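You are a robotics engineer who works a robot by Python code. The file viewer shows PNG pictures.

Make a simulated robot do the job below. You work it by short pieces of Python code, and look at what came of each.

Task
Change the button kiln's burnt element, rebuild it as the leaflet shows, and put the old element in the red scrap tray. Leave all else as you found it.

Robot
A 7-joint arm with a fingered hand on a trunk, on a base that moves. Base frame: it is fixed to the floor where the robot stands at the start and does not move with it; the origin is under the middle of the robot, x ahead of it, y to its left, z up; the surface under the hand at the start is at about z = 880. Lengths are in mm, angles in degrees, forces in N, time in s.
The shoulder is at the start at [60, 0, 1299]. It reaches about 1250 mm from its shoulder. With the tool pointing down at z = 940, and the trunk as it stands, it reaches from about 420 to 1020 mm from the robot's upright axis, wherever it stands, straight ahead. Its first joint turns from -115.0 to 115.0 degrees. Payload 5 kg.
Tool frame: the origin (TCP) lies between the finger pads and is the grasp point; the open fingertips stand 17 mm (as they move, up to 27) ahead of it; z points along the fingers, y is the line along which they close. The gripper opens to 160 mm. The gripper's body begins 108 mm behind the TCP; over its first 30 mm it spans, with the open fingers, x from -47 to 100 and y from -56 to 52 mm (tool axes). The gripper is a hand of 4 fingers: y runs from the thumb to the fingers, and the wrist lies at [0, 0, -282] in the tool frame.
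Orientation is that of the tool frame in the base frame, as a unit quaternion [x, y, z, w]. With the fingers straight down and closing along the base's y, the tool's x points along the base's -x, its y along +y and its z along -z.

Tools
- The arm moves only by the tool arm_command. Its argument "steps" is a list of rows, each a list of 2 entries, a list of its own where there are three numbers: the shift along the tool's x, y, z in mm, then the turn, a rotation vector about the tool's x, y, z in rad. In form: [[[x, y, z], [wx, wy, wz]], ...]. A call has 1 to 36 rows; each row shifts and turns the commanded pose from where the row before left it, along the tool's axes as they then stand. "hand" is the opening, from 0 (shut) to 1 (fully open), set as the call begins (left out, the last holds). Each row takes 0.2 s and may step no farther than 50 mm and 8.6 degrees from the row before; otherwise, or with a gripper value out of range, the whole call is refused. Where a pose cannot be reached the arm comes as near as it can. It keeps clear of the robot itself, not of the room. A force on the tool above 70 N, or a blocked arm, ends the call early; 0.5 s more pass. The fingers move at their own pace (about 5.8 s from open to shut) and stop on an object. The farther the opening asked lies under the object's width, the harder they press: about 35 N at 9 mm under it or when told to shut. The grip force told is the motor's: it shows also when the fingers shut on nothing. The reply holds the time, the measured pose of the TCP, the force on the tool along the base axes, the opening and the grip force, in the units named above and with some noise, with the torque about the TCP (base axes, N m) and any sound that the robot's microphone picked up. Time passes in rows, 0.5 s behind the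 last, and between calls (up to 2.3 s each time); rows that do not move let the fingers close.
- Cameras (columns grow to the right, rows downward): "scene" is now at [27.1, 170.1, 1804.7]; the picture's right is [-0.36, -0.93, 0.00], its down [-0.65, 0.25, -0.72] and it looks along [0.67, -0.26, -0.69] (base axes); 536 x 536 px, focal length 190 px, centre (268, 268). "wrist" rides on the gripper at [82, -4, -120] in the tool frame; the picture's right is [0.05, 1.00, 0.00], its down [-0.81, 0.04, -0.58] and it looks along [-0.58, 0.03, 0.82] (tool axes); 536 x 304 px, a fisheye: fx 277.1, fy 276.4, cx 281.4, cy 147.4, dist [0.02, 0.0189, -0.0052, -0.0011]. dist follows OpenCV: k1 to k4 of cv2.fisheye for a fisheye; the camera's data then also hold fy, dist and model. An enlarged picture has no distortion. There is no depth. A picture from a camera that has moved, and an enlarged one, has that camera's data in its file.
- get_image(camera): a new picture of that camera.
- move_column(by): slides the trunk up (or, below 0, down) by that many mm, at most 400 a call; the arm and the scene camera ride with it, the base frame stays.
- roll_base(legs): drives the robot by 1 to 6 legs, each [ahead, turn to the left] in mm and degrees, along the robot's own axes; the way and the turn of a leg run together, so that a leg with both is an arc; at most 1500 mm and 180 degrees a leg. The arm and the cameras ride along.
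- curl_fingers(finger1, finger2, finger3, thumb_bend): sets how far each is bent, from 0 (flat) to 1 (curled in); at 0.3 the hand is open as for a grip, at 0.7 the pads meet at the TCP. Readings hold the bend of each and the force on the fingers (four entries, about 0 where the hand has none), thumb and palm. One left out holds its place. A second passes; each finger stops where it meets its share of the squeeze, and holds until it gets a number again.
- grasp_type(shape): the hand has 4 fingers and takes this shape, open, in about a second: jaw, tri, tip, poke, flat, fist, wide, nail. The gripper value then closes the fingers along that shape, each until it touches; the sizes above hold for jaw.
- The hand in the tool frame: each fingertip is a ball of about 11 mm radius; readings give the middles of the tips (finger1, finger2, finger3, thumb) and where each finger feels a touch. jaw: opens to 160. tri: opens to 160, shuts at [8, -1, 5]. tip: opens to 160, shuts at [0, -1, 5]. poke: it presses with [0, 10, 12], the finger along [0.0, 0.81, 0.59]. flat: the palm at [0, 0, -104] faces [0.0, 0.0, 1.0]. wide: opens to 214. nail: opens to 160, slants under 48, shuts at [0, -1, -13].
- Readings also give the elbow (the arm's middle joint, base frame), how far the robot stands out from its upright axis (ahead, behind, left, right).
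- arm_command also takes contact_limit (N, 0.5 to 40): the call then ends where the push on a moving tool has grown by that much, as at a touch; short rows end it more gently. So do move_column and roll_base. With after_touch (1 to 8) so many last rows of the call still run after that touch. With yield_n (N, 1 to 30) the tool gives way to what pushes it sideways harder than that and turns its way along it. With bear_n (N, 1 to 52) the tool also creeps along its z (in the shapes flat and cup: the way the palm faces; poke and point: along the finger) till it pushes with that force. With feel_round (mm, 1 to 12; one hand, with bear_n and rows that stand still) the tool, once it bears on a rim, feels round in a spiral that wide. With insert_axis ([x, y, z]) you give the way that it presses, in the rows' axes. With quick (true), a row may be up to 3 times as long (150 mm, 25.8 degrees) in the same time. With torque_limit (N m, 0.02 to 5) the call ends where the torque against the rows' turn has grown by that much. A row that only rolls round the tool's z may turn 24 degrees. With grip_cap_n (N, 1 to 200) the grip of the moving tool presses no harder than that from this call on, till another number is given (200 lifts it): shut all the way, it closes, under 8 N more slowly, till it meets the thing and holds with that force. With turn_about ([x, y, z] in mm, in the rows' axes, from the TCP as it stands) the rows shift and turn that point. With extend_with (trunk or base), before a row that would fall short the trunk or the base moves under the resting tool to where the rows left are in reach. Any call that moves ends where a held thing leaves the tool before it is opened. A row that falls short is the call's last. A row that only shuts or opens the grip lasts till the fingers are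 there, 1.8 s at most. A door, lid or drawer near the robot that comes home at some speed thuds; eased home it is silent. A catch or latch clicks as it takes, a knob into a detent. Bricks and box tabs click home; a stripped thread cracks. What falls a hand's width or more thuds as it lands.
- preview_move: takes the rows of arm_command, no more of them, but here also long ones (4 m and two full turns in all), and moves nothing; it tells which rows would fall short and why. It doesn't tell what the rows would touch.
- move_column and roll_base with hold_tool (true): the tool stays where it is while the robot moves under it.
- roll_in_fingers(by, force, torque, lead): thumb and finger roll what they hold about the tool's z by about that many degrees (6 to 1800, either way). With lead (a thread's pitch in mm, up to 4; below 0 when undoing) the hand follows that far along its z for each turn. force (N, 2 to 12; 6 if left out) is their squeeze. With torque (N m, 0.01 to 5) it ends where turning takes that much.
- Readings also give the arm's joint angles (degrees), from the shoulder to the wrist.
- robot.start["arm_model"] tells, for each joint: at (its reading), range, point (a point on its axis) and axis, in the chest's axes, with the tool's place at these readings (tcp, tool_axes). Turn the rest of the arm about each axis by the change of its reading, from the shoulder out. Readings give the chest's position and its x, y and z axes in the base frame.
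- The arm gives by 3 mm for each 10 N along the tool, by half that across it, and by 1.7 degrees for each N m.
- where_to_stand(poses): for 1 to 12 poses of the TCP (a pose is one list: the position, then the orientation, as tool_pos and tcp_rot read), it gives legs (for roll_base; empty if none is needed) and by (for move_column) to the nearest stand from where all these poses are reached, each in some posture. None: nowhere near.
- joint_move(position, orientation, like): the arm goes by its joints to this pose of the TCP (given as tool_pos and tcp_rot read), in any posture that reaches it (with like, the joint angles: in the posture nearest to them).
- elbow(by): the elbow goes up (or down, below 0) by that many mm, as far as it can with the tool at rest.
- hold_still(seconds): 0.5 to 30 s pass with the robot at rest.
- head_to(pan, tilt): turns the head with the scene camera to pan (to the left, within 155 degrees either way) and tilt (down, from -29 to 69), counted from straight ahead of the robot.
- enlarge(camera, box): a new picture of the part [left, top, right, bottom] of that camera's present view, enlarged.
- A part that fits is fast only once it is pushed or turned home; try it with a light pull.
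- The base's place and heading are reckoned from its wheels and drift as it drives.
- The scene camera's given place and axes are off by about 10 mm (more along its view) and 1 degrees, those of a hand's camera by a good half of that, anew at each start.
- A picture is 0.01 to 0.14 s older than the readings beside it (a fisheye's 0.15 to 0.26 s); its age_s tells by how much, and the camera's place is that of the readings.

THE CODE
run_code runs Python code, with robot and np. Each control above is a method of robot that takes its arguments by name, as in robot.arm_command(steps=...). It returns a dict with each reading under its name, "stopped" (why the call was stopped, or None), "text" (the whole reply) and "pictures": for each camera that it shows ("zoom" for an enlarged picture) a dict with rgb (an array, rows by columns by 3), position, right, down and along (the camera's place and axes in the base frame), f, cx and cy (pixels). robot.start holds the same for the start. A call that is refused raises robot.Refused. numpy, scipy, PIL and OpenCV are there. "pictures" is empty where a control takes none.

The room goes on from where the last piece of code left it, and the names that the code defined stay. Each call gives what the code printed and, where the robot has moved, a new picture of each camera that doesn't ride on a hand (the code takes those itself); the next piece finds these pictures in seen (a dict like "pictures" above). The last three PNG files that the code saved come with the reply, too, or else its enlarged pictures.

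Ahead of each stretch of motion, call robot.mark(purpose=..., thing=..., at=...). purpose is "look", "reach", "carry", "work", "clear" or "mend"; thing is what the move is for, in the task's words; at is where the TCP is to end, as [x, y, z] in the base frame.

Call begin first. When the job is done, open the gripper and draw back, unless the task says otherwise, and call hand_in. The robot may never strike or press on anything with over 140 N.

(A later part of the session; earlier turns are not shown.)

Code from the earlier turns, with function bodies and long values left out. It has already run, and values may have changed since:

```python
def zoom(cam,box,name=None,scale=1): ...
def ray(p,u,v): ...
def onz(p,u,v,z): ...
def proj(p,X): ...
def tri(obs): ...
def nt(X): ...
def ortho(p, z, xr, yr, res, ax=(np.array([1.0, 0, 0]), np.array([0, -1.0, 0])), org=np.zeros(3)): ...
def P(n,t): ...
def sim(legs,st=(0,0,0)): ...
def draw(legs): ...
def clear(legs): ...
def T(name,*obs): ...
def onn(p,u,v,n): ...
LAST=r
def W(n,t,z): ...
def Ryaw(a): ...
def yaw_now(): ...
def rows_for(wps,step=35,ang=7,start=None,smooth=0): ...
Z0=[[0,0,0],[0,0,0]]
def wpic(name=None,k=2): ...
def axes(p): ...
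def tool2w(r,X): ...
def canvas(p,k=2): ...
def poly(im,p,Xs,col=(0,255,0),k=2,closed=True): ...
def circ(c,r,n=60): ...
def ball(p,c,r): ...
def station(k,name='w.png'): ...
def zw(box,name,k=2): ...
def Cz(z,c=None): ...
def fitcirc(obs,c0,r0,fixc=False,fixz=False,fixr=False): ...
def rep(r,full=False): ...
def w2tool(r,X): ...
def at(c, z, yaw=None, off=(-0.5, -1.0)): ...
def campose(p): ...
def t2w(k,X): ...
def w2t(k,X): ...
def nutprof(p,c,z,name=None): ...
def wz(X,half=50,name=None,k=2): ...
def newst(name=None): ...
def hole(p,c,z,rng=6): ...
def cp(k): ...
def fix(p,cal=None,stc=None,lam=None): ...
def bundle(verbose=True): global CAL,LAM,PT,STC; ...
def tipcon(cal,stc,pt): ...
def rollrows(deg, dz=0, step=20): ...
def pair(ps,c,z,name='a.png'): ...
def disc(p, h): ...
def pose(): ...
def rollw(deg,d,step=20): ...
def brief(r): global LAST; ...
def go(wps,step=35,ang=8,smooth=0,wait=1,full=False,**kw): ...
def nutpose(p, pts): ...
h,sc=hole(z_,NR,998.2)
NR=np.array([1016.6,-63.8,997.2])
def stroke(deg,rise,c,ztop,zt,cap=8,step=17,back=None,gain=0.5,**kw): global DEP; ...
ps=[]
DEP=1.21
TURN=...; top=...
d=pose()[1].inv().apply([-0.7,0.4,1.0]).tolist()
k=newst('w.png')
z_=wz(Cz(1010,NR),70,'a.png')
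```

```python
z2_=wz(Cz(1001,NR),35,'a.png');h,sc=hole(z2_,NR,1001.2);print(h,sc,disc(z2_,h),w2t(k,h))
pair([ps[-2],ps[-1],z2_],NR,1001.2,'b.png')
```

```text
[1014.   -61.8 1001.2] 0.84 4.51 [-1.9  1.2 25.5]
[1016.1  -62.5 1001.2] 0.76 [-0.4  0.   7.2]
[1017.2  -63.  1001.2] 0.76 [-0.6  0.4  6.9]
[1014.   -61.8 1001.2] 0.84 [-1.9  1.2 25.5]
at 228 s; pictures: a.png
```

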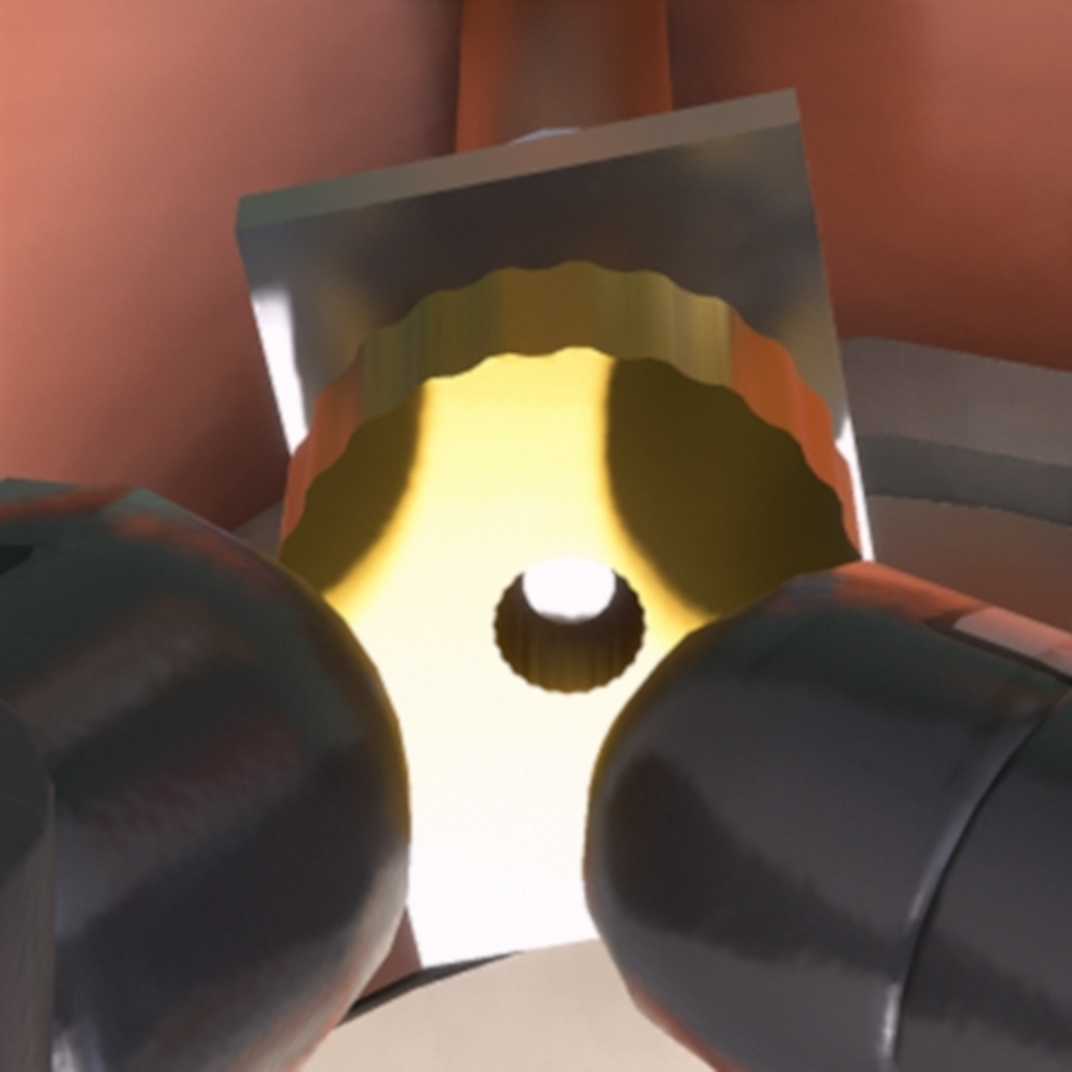

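```python
NR=np.array([1015.6,-63.0,997.2])
robot.mark(purpose='mend',thing='right nut',at=Cz(1006,NR).tolist())
brief(robot.arm_command(steps=[Z0]+rollw(-130,Cz(1006.5,NR)-pose()[0],19)+[Z0],hand=0.23))
k=newst();z_=wz(Cz(1001,NR),55);h,sc=hole(z_,NR,1001.4);print(pose()[0],h,sc,w2t(k,h),disc(z_,h))
robot.mark(purpose='work',thing='right nut',at=Cz(1008,NR).tolist())
if np.linalg.norm(w2t(k,h)[:2])<2:
    brief(robot.arm_command(steps=[Z0]+rollrows(130,0.4,19)+[Z0]*2,hand=0.1,grip_cap_n=8,torque_limit=0.2));TURN+=130
    ps=[]
    for i in range(3):
        TURN+=130;top=998.2+TURN/360
        ps.append(stroke(130,0.4 if i<2 else 1.8,NR,top,1006.0,cap=10,torque_limit=0.2,step=19))
        if LAST['stopped'] or np.linalg.norm(LAST['mean force'])>8: break
    pair(ps[-2:],NR,top)
```

```text
Traceback (most recent call last):
  File "code59", line 4, in <module>
    brief(robot.arm_command(steps=[Z0]+rollw(-130,Cz(1006.5,NR)-pose()[0],19)+[Z0],hand=0.23))
          ~~~~~~~~~~~~~~~~~^^^^^^^^^^^^^^^^^^^^^^^^^^^^^^^^^^^^^^^^^^^^^^^^^^^^^^^^^^^^^^^^^^
Refused: row 2 steps farther than a row can; nothing moved
at 228 s; pictures: scene
```

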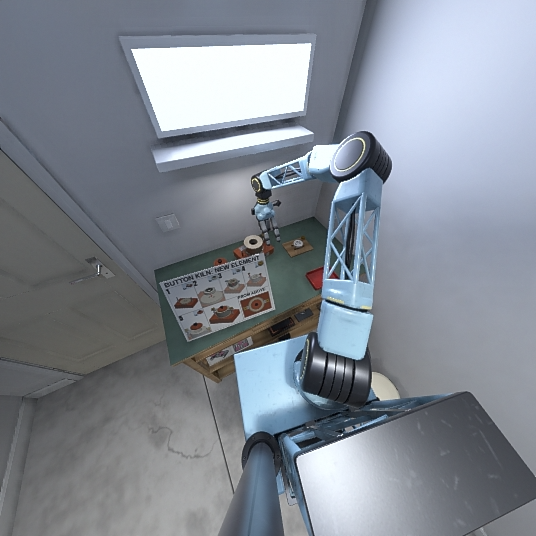

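```python
robot.mark(purpose='mend',thing='right nut',at=Cz(1006,NR).tolist())
y0=yaw_now()
brief(robot.arm_command(steps=[Z0]+rows_for([(Cz(1006.5,NR),y0-25)],ang=8.45)+rollrows(-105,0,22)+[Z0],hand=0.23))
k=newst();z_=wz(Cz(1001,NR),55);h,sc=hole(z_,NR,1001.4);print(pose()[0],h,sc,w2t(k,h),disc(z_,h))
robot.mark(purpose='work',thing='right nut',at=Cz(1008,NR).tolist())
if np.linalg.norm(w2t(k,h)[:2])<2:
    brief(robot.arm_command(steps=[Z0]+rollrows(130,0.4,19)+[Z0]*2,hand=0.1,grip_cap_n=8,torque_limit=0.2));TURN+=130
    ps=[]
    for i in range(3):
        TURN+=130;top=998.2+TURN/360
        ps.append(stroke(130,0.4 if i<2 else 1.8,NR,top,1006.0,cap=10,torque_limit=0.2,step=19))
        if LAST['stopped'] or np.linalg.norm(LAST['mean force'])>8: break
    pair(ps[-2:],NR,top)
```

```text
t 230.9 None pos [1016.2  -62.8 1005.1] yaw 171 F [0.5, -0.7, 0.1] Mz 0.0 w 35.9 [] []
[1016.2  -62.8 1005.1] [1015.7  -65.8 1001.4] 0.51 [ 0.  -2.7  3.7] 4.06
at 231 s; pictures: scene, 270_zoom.png
```

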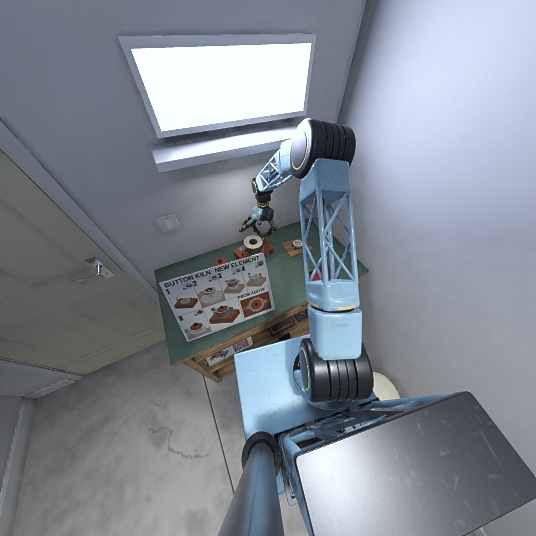

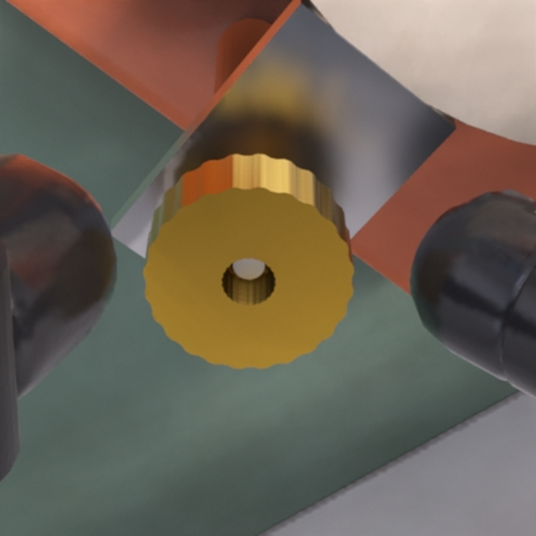

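```python
NR=np.array([1015.6,-64.2,997.2])
brief(robot.arm_command(steps=[[[0.3,-1.8,-0.8],[0,0,0]]]))
brief(robot.arm_command(steps=[Z0]+rollrows(130,0.4,19)+[Z0]*2,hand=0.1,grip_cap_n=8,torque_limit=0.2));TURN+=130
ps=[]
for i in range(3):
    if LAST['stopped'] or np.linalg.norm(LAST['mean force'])>8: break
    TURN+=130;top=998.2+TURN/360
    ps.append(stroke(130,0.4 if i<2 else 1.8,NR,top,1006.0,cap=10,torque_limit=0.2,step=19))
pair(ps[-2:],NR,top)
```

```text
t 231.6 None pos [1016.   -65.  1006.7] yaw 172 F [0.4, -0.1, 0.1] Mz 0.0 w 35.9 [] []
t 234.3 None pos [1016.1  -64.3 1008.2] yaw -58 F [2.4, 2.86, -1.11] Mz 0.0 w 19.9 [[0.0, 12.6, 6.0], [-0.4, -13.3, 3.5]] []
t 237.3 None pos [1015.7  -64.1 1005.5] yaw 172 F [-0.3, -0.6, -0.3] Mz -0.01 w 33.4 [] []
t 240.0 None pos [1016.6  -65.2 1006.9] yaw -58 F [0.07, 1.72, -0.3] Mz -0.03 w 21.0 [[-1.3, 12.3, 5.7], [1.1, -12.8, 3.8]] []
   hole [1017.3  -63.3 1002.2] 0.78 in tool [-1.9 -1.   5. ] depth 5.84 turns 3.97
t 242.8 None pos [1014.1  -64.7 1006. ] yaw 172 F [-0.6, 0.2, 0.4] Mz 0.02 w 32.9 [] []
t 245.6 None pos [1017.1  -64.9 1006.5] yaw -58 F [1.33, -1.55, -0.2] Mz -0.02 w 22.5 [[-1.7, 13.2, 6.3], [-0.8, -13.3, 3.5]] []
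   hole [1017.1  -62.4 1002.5] 0.95 in tool [-2.3 -0.8  3.8] depth -1.7 turns 4.33
t 248.4 None pos [1014.7  -64.4 1006.6] yaw 171 F [-0.1, 0.6, 0.1] Mz 0.01 w 33.9 [] []
t 251.3 None pos [1014.8  -63.7 1008.6] yaw -58 F [2.52, -0.24, -0.18] Mz -0.02 w 22.0 [[-0.3, 11.8, 6.2], [0.7, -13.8, 4.6]] []
   hole [1015.1  -60.1 1002.9] 0.97 in tool [-2.6 -1.5  6. ] depth -1.74 turns 4.69
[1017.3  -62.6 1002.9] 0.93 [-2.  -0.9  3.4]
[1015.1  -60.1 1002.9] 0.97 [-2.6 -1.5  6. ]
at 251 s; pictures: scene, a.png
```

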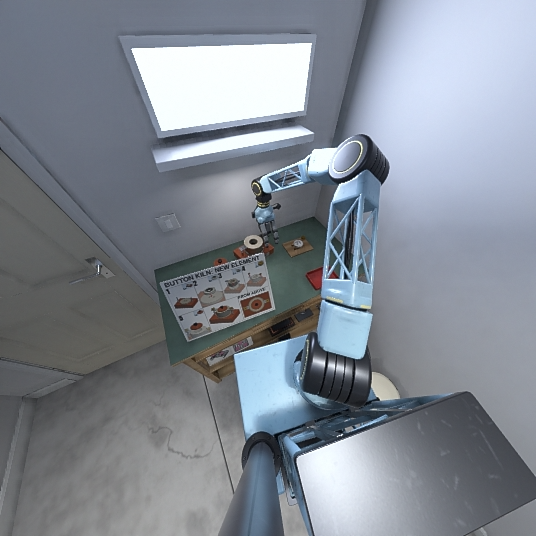

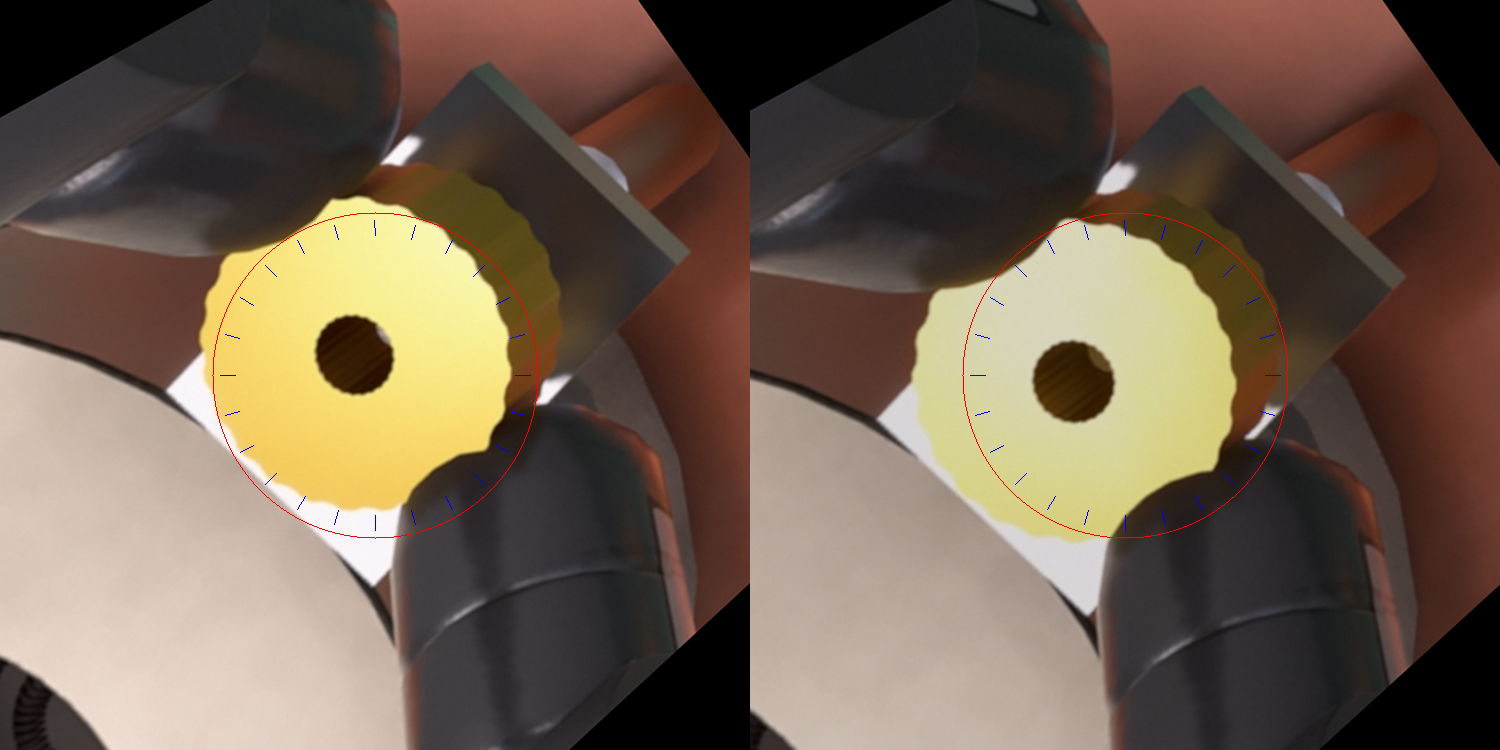

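```python
robot.mark(purpose='carry',thing='right nut',at=Cz(1035,NR).tolist())
d=pose()[1].inv().apply([0.5,0,1.0]).tolist()
rep(robot.arm_command(steps=[[d,[0,0,0]]]+[[[0,0,-1.5],[0,0,0]]]*2+[[[0,0,-3],[0,0,0]]]*3+[[[0,0,-5],[0,0,0]]]*3+[Z0],contact_limit=4))
k=newst('w.png');z_=wz(Cz(1020,NR),70,'a.png')
```

```text
t 253.7 stop None | pos [1013.4  -65.2 1037.6] nt [827.  589.5] yaw -58.4 F [0.3, 0.6, -0.1] M [0.02, -0.02, 0.0] w 22.0 g 10.3 ff [0.1, 8.9, 0.1, 0.0, 9.0, 0.0]
    {'touch': [None, [-0.2, 11.2, 6.6], None, [1.3, -13.2, 4.6]]} J7 -164.2
at 254 s; pictures: scene, w.png, a.png
```

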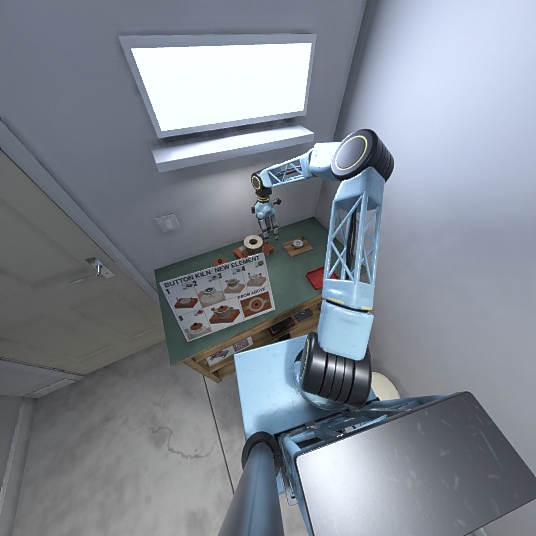

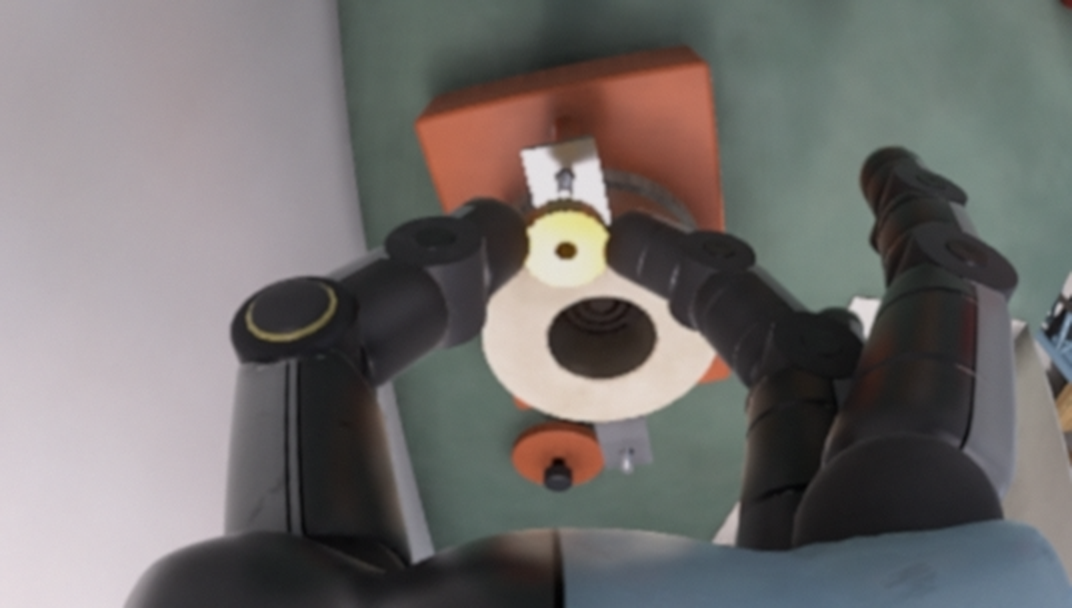

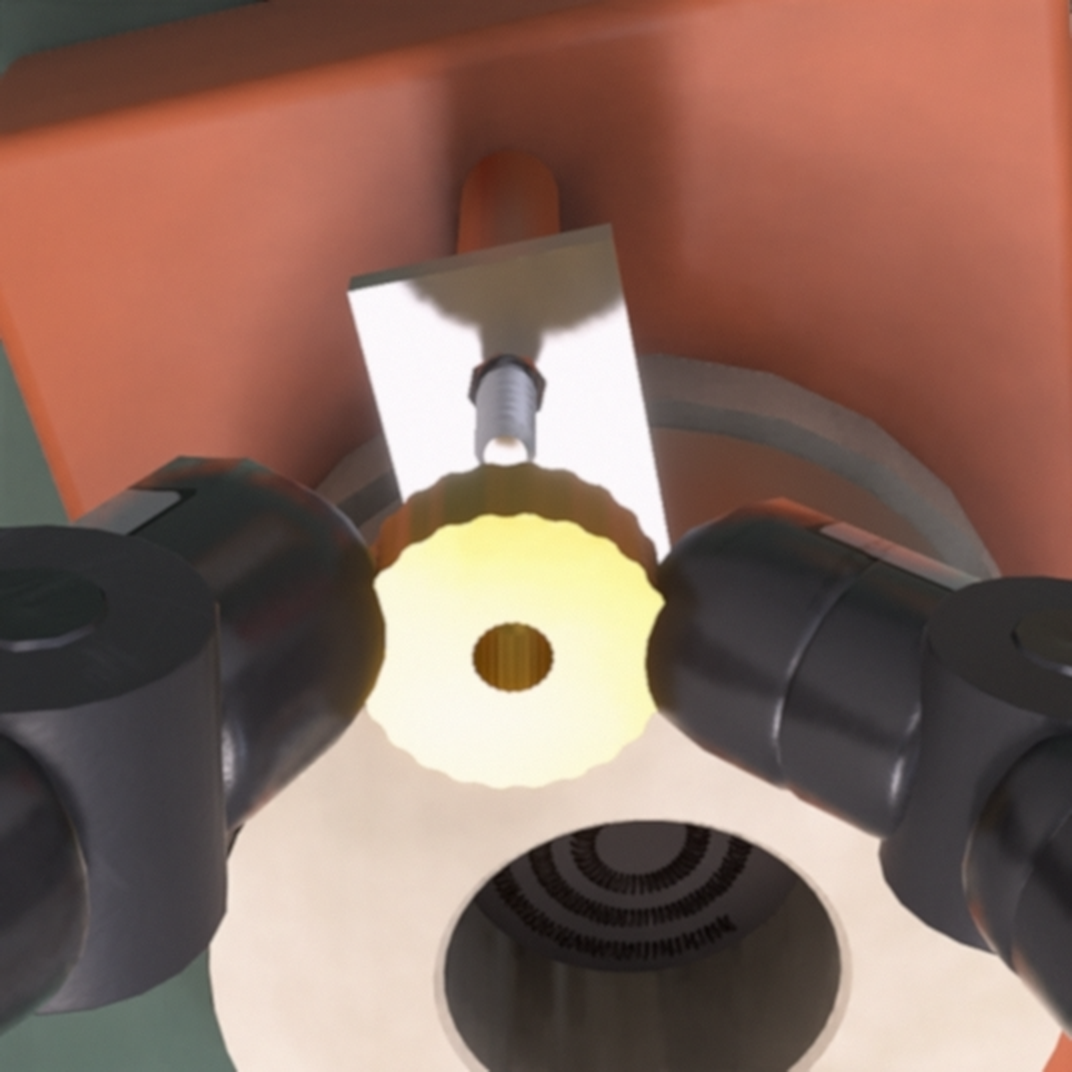

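```python
zR_=z_
P2=W(698,841,0)
robot.mark(purpose='carry',thing='right nut',at=Cz(908,P2).tolist())
go([(W(790,680,1030),-75),(Cz(975,P2),-100),(Cz(917,P2),-100,20)],step=40,smooth=1,wait=0)
go([(Cz(900,P2),-100)],step=2,contact_limit=2.5,wait=0)
k=newst('w.png');print(pose()[0])
```

```text
t 256.4 stop None | pos [1036.8 -347.8  916.3] nt [698. 842.] yaw -99.9 F [0.9, 0.6, 0.0] M [-0.03, -0.01, -0.01] w 21.4 g 10.2 ff [0.0, 7.8, 0.0, 0.0, 7.7, 0.0]
    {'touch': [None, [-0.1, 12.3, 5.7], None, [0.8, -13.3, 3.4]]} J7 -145.7
t 258.1 stop stopped in row 6: the force on the tool changed by as much as was asked; the commanded pose now lies on the row's line, as far along as the tool got | pos [1036.3 -348.1  907.5] nt [697.4 842. ] yaw -99.9 F [0.2, -0.2, 2.3] M [0.03, 0.03, 0.0] w 21.4 g 9.4 ff [0.0, 9.6, 0.0, 0.0, 8.2, 0.0]
    {'touch': [None, [-0.4, 12.6, 7.7], None, [0.8, -13.2, 4.6]]} J7 -145.4
    ["stopped in row 6: the force on the tool changed by as much as was asked; the commanded pose now lies on the row's line, as far along as the tool got"]
[1036.4 -346.2  907.7]
at 258 s; pictures: scene, w.png
```

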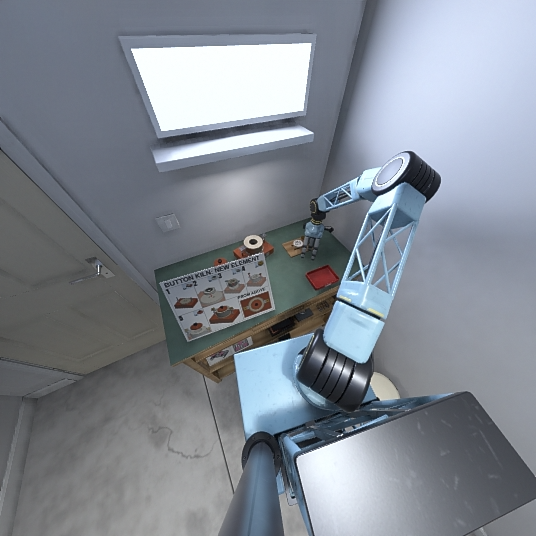

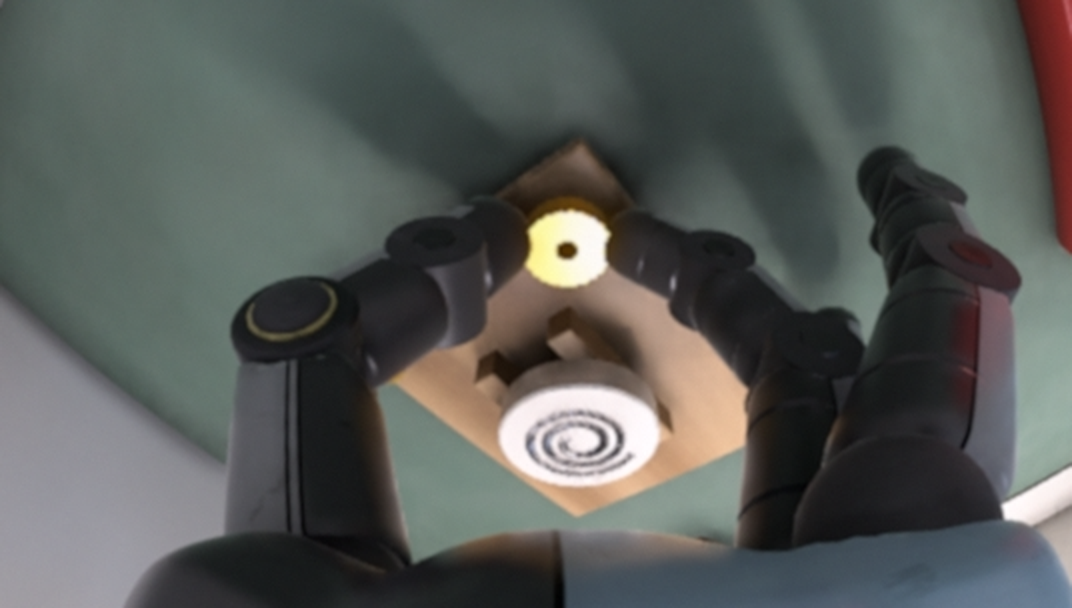

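```python
P2=pose()[0]
robot.mark(purpose='clear',thing='right nut',at=Cz(960,P2).tolist())
rep(robot.arm_command(steps=[Z0,Z0],hand=0.25))
k=newst();zN2=wz(Cz(900,P2),70,'a.png');N2=hole(zN2,P2,902,10)[0];print(N2);RN2=LAST
ze2=wz(W(743,781,908),60,'b.png')
```

```text
t 260.4 stop None | pos [1036.3 -348.1  907.4] nt [697.4 842. ] yaw -99.9 F [0.4, 0.1, 0.5] M [0.01, -0.02, 0.01] w 39.7 g 0.1 ff [0.0, 0.0, 0.0, 0.0, 0.1, 0.0]
    {'mean force': [0.04, -0.19, 0.61]} J7 -145.3
[1038.1 -344.9  902. ]
at 260 s; pictures: scene, a.png, b.png
```

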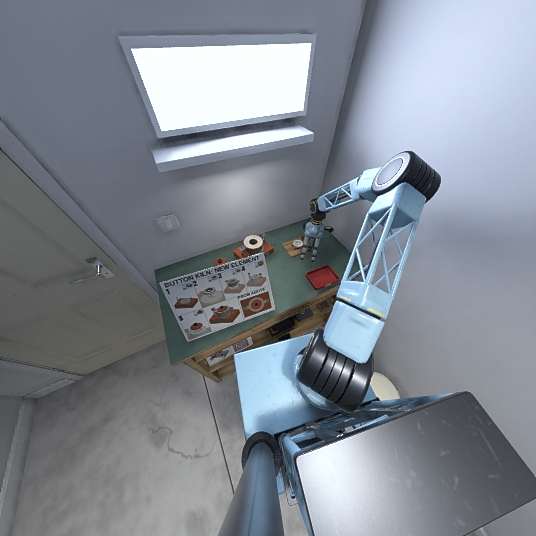

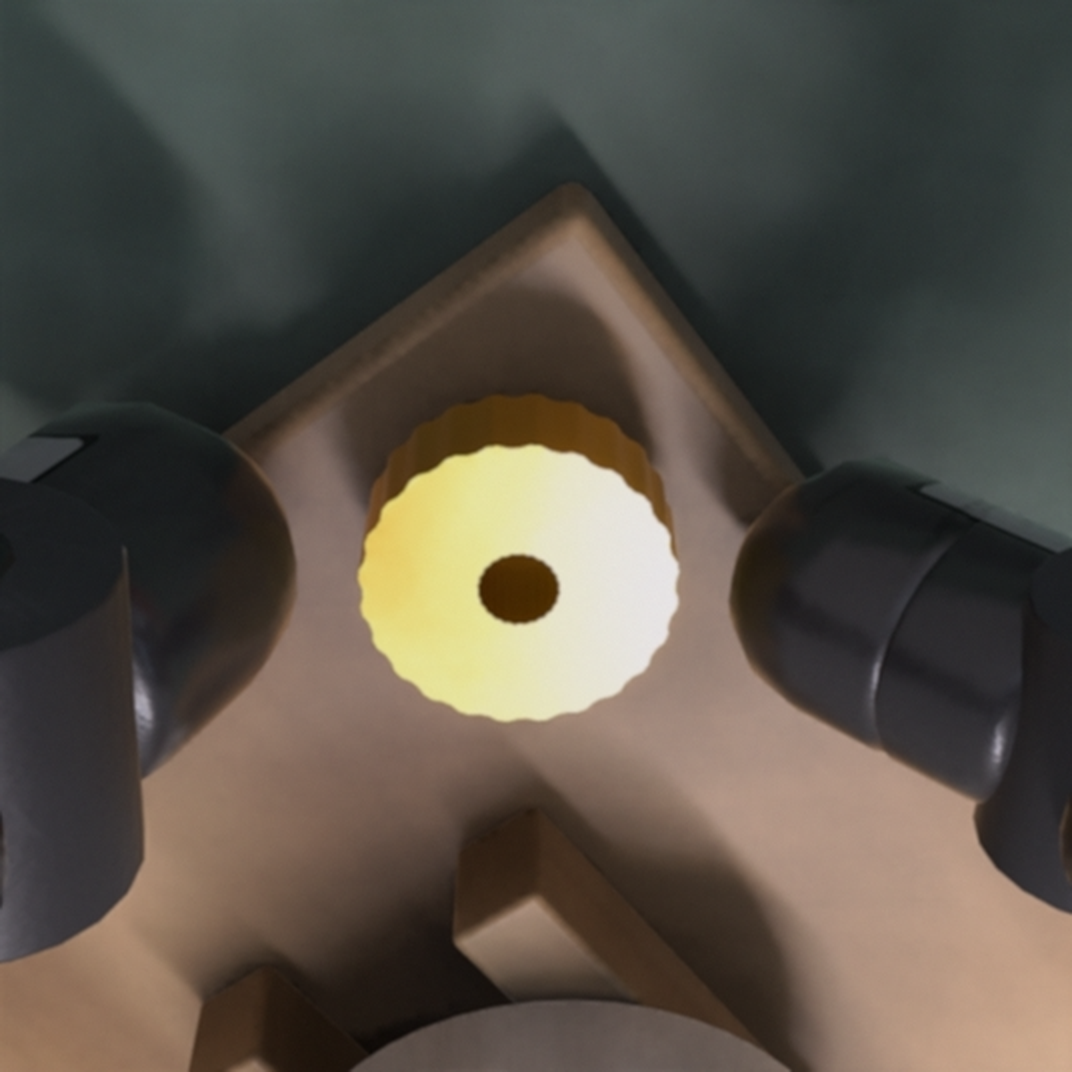

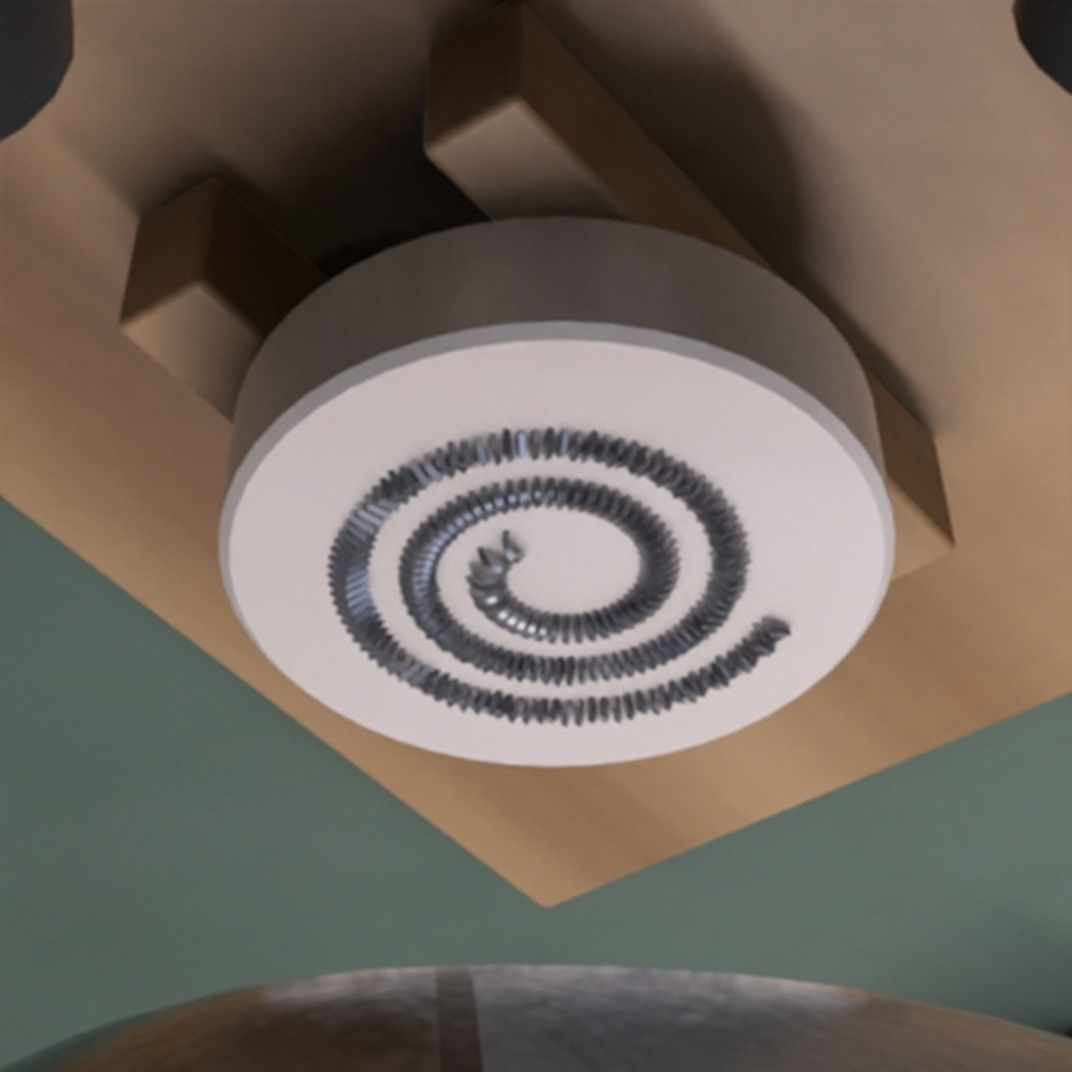

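```python
NR=np.array([1016.3,-63.5,997.2]);NL=np.array([900.3,46.4,997.1]);C=(NL+NR)/2
KY=np.degrees(np.arctan2(*(NR-NL)[1::-1]));print(C,KY,np.linalg.norm(NR-NL))
GY=-60
robot.mark(purpose='reach',thing='kiln chamber',at=Cz(974).tolist())
go([(Cz(945,P2),-100,19),(W(710,800,1000),-92),(W(750,680,1030),-78)],step=40,smooth=1,wait=0,hand=0.6)
rep(robot.grasp_type(shape='jaw'))
go([(Cz(1028),GY)],step=35,hand=0.84)
k=newst('w.png');zc1=zw([160,0,400,240],'a.png');print(LAST['fingertips'])
```

```text
[958.3  -8.6 997.2] -43.45321229240222 159.79367947450237
t 262.5 stop None | pos [ 995.1 -183.  1029.3] nt [749.4 680. ] yaw -78.2 F [0.8, 0.4, -0.1] M [0.0, -0.03, 0.02] w 93.7 g 0.2 ff [0.0, 0.0, 0.0, 0.1, 0.1, 0.0]
    {} J7 -152.7
t 263.4 stop None | pos [ 995.5 -183.4 1029.2] nt [749.5 680.5] yaw -78.3 F [0.3, -0.5, 0.9] M [0.02, -0.04, 0.02] w 159.0 g 0.0 ff [0.1, 0.0, 0.0, 0.0, 0.1, 0.1]
    {} J7 -152.8
t 265.3 stop None | pos [ 958.5   -8.1 1026.6] nt [810.5 512. ] yaw -60.0 F [-0.4, -0.1, 0.6] M [-0.01, 0.0, 0.01] w 134.4 g 0.1 ff [0.0, 0.0, 0.0, 0.0, 0.0, 0.1]
    {} J7 -155.1
[[30.2, 78.5, 5.1], [-0.1, 78.0, 7.1], [-30.0, 77.3, 5.8], [-0.1, -80.3, 4.1]]
at 265 s; pictures: scene, w.png, a.png
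```

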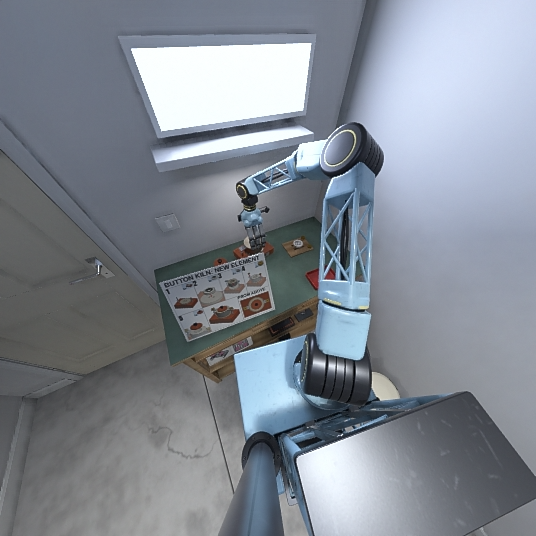

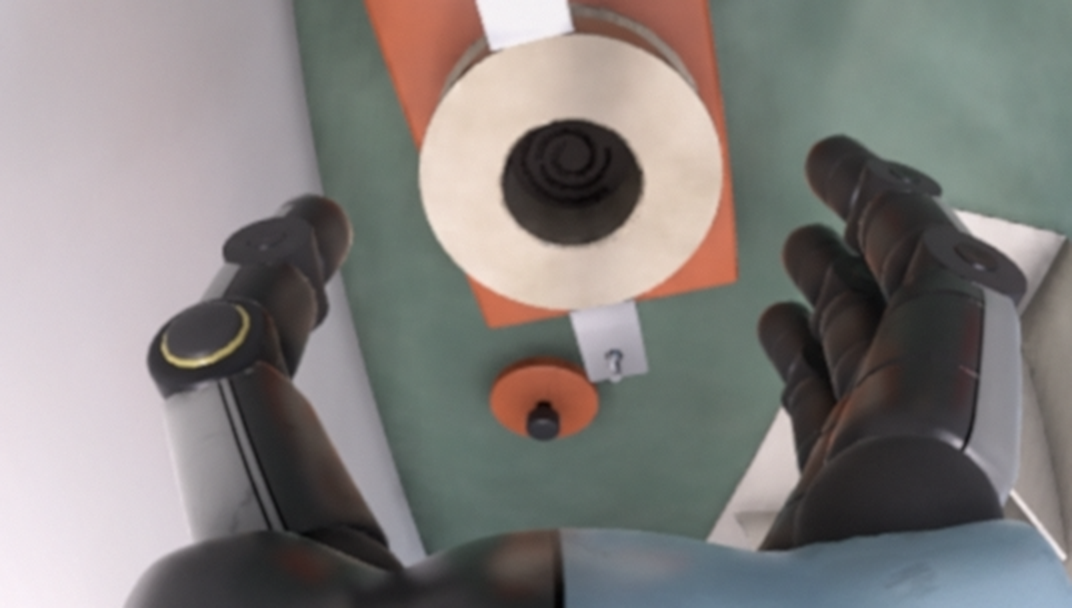

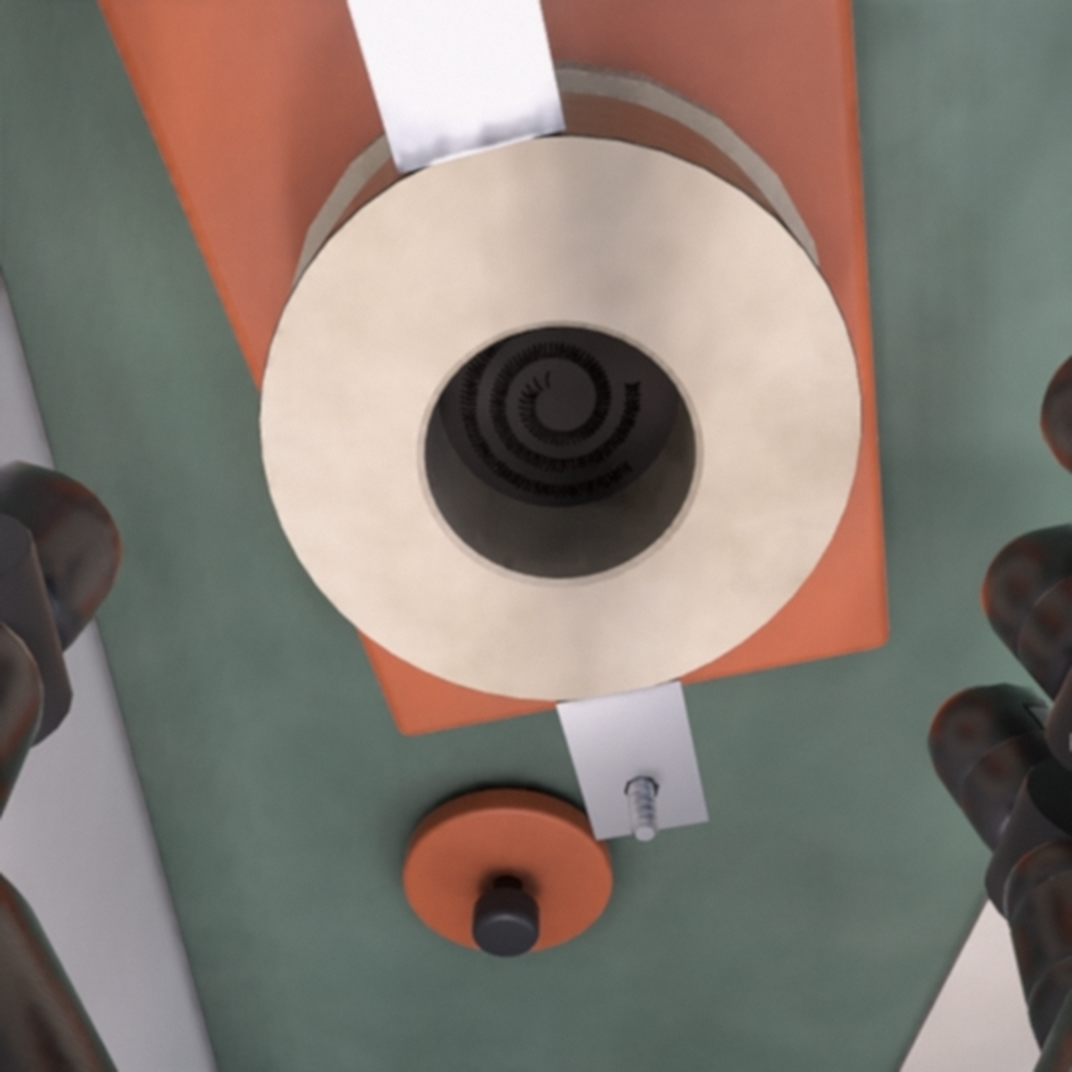

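```python
q=fix(zc1);cs=[onz(q,u/2,v/2,984.5) for u,v in [(399,172),(565,129),(556,703),(680,681)]];cc=np.mean(cs,0);print(cc,w2t(k,cc),np.linalg.norm(cs[0]-cs[2]),np.degrees(np.arctan2(*(cs[0]+cs[1]-cs[2]-cs[3])[1::-1])),onz(q,644/2,833/2,997.2))
go([(at(cc,973,GY,(0,-0.5)),GY)],step=18,hand=0.78)
rep(robot.arm_command(steps=[Z0]*3,hand=0.55,grip_cap_n=18))
k=newst('w.png');zc2=zw([150,0,420,270],'a.png');print(pose()[0],LAST['fingertips'])
```

```text
[958.9  -8.6 984.5] [ 2.1  0.  40.6] 103.898013670537 -43.352845236031484 [901.   47.  997.2]
t 266.6 stop None | pos [959.   -9.4 973.5] nt [810.2 513.4] yaw -59.5 F [0.4, -0.2, 0.0] M [-0.03, 0.01, -0.02] w 123.7 g 0.1 ff [0.0, 0.0, 0.1, 0.0, 0.0, 0.0]
    {} J7 -153.9
t 268.5 stop None | pos [958.7  -9.5 973.6] nt [809.9 513.3] yaw -59.5 F [-0.6, -0.6, 0.7] M [0.0, 0.0, -0.02] w 91.7 g 14.8 ff [4.3, 8.1, 4.7, 0.0, 15.9, 0.0]
    {'mean force': [-0.62, -0.27, 0.02], 'touch': [[26.0, 44.5, 6.3], [-1.0, 52.9, 5.6], [-24.3, 46.7, 5.9], [1.0, -51.6, 3.5]]} J7 -153.9
[958.2  -8.9 973.9] [[30.3, 51.5, 6.8], [-0.2, 60.0, 5.8], [-30.1, 53.5, 6.1], [0.4, -61.7, 4.1]]
at 268 s; pictures: scene, w.png, a.png
```

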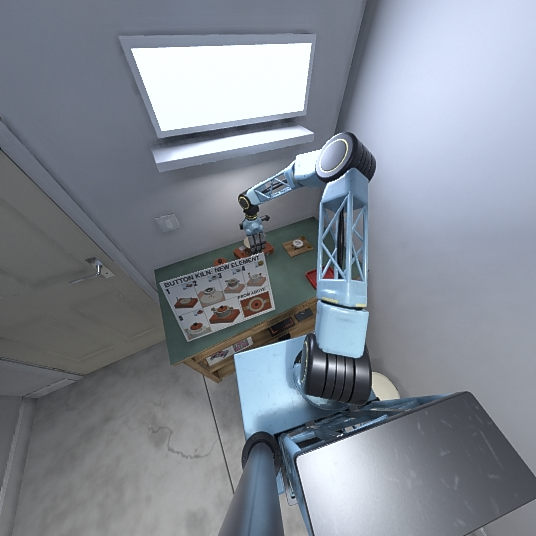

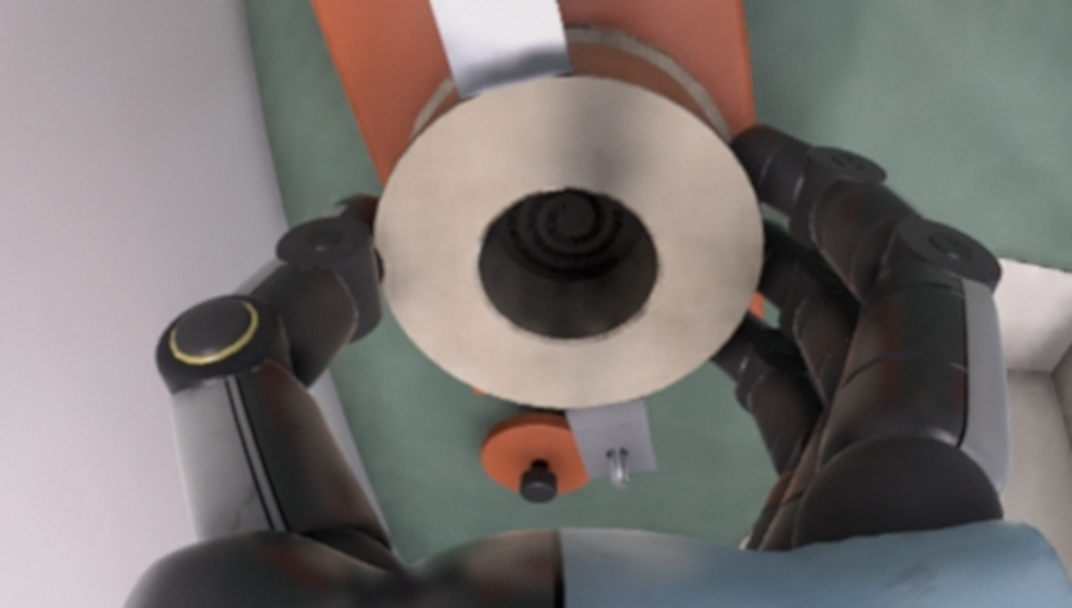

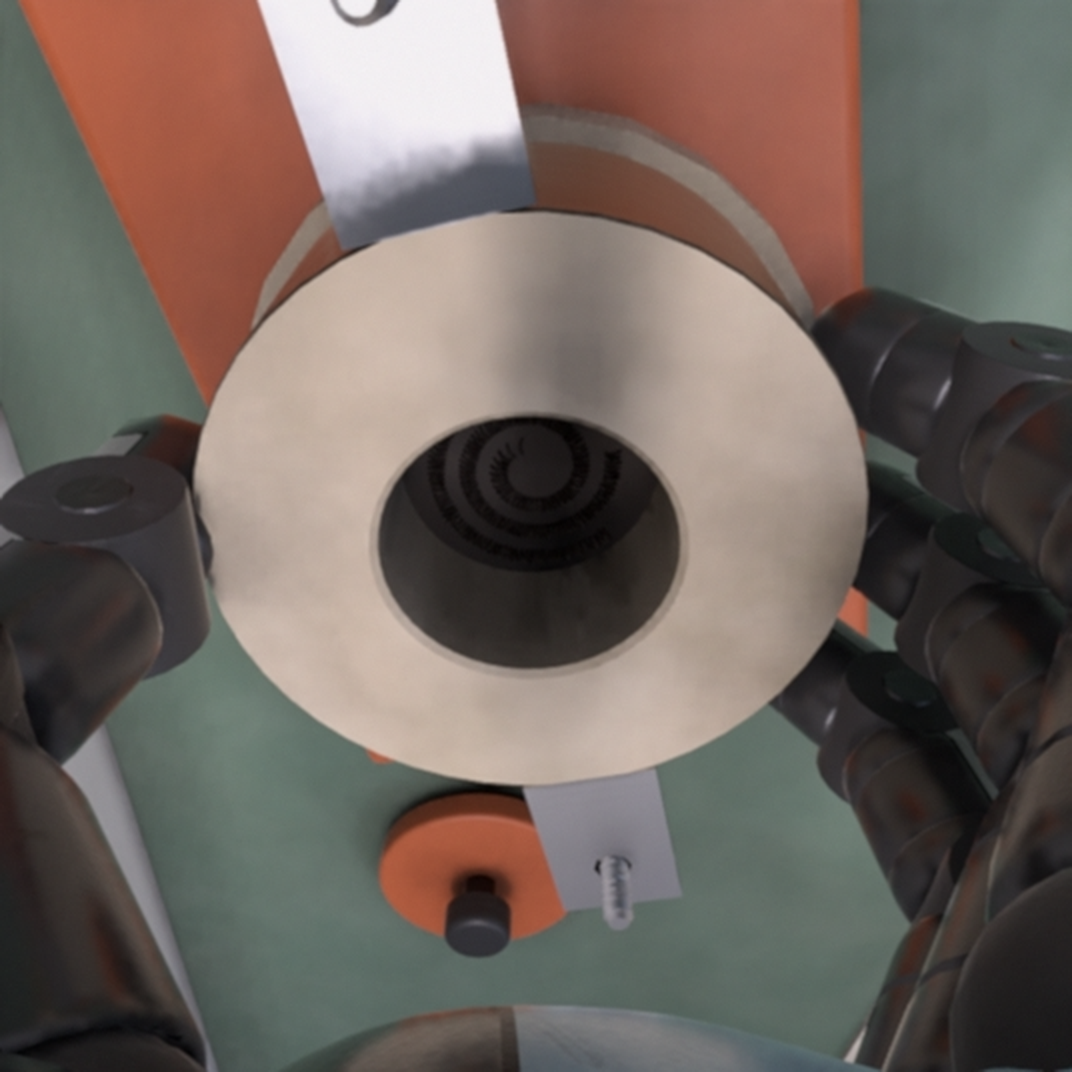

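```python
CHG=LAST;KCH=k;zc2b=zw([275,190,345,250],None);PCH=pose()
robot.mark(purpose='carry',thing='kiln chamber',at=Cz(1020).tolist())
rep(robot.arm_command(steps=[[[0,0,-3],[0,0,0]]]*7+[[[0,0,-5],[0,0,0]]]*4+[Z0,Z0],contact_limit=12,hand=0.45,grip_cap_n=20))
k=newst('w.png');zc3=zw([150,0,420,270],'a.png');print(pose()[0])
zs6=zoom('scene',[225,215,280,270],'b.png',1.5)
```

```text
t 271.2 stop None | pos [ 956.8   -8.9 1017.6] nt [808.6 511.8] yaw -59.5 F [0.1, 0.1, -2.9] M [0.02, 0.02, -0.02] w 90.8 g 20.2 ff [5.3, 9.5, 5.6, 0.0, 20.6, 0.0]
    {'mean force': [-0.4, -0.06, -2.66], 'touch': [[26.9, 44.6, 5.8], [-1.4, 51.5, 6.2], [-24.6, 45.8, 6.3], [0.8, -53.0, 2.5]]} J7 -155.3
[ 957.8   -7.9 1017.5]
at 271 s; pictures: scene, w.png, a.png, b.png
```

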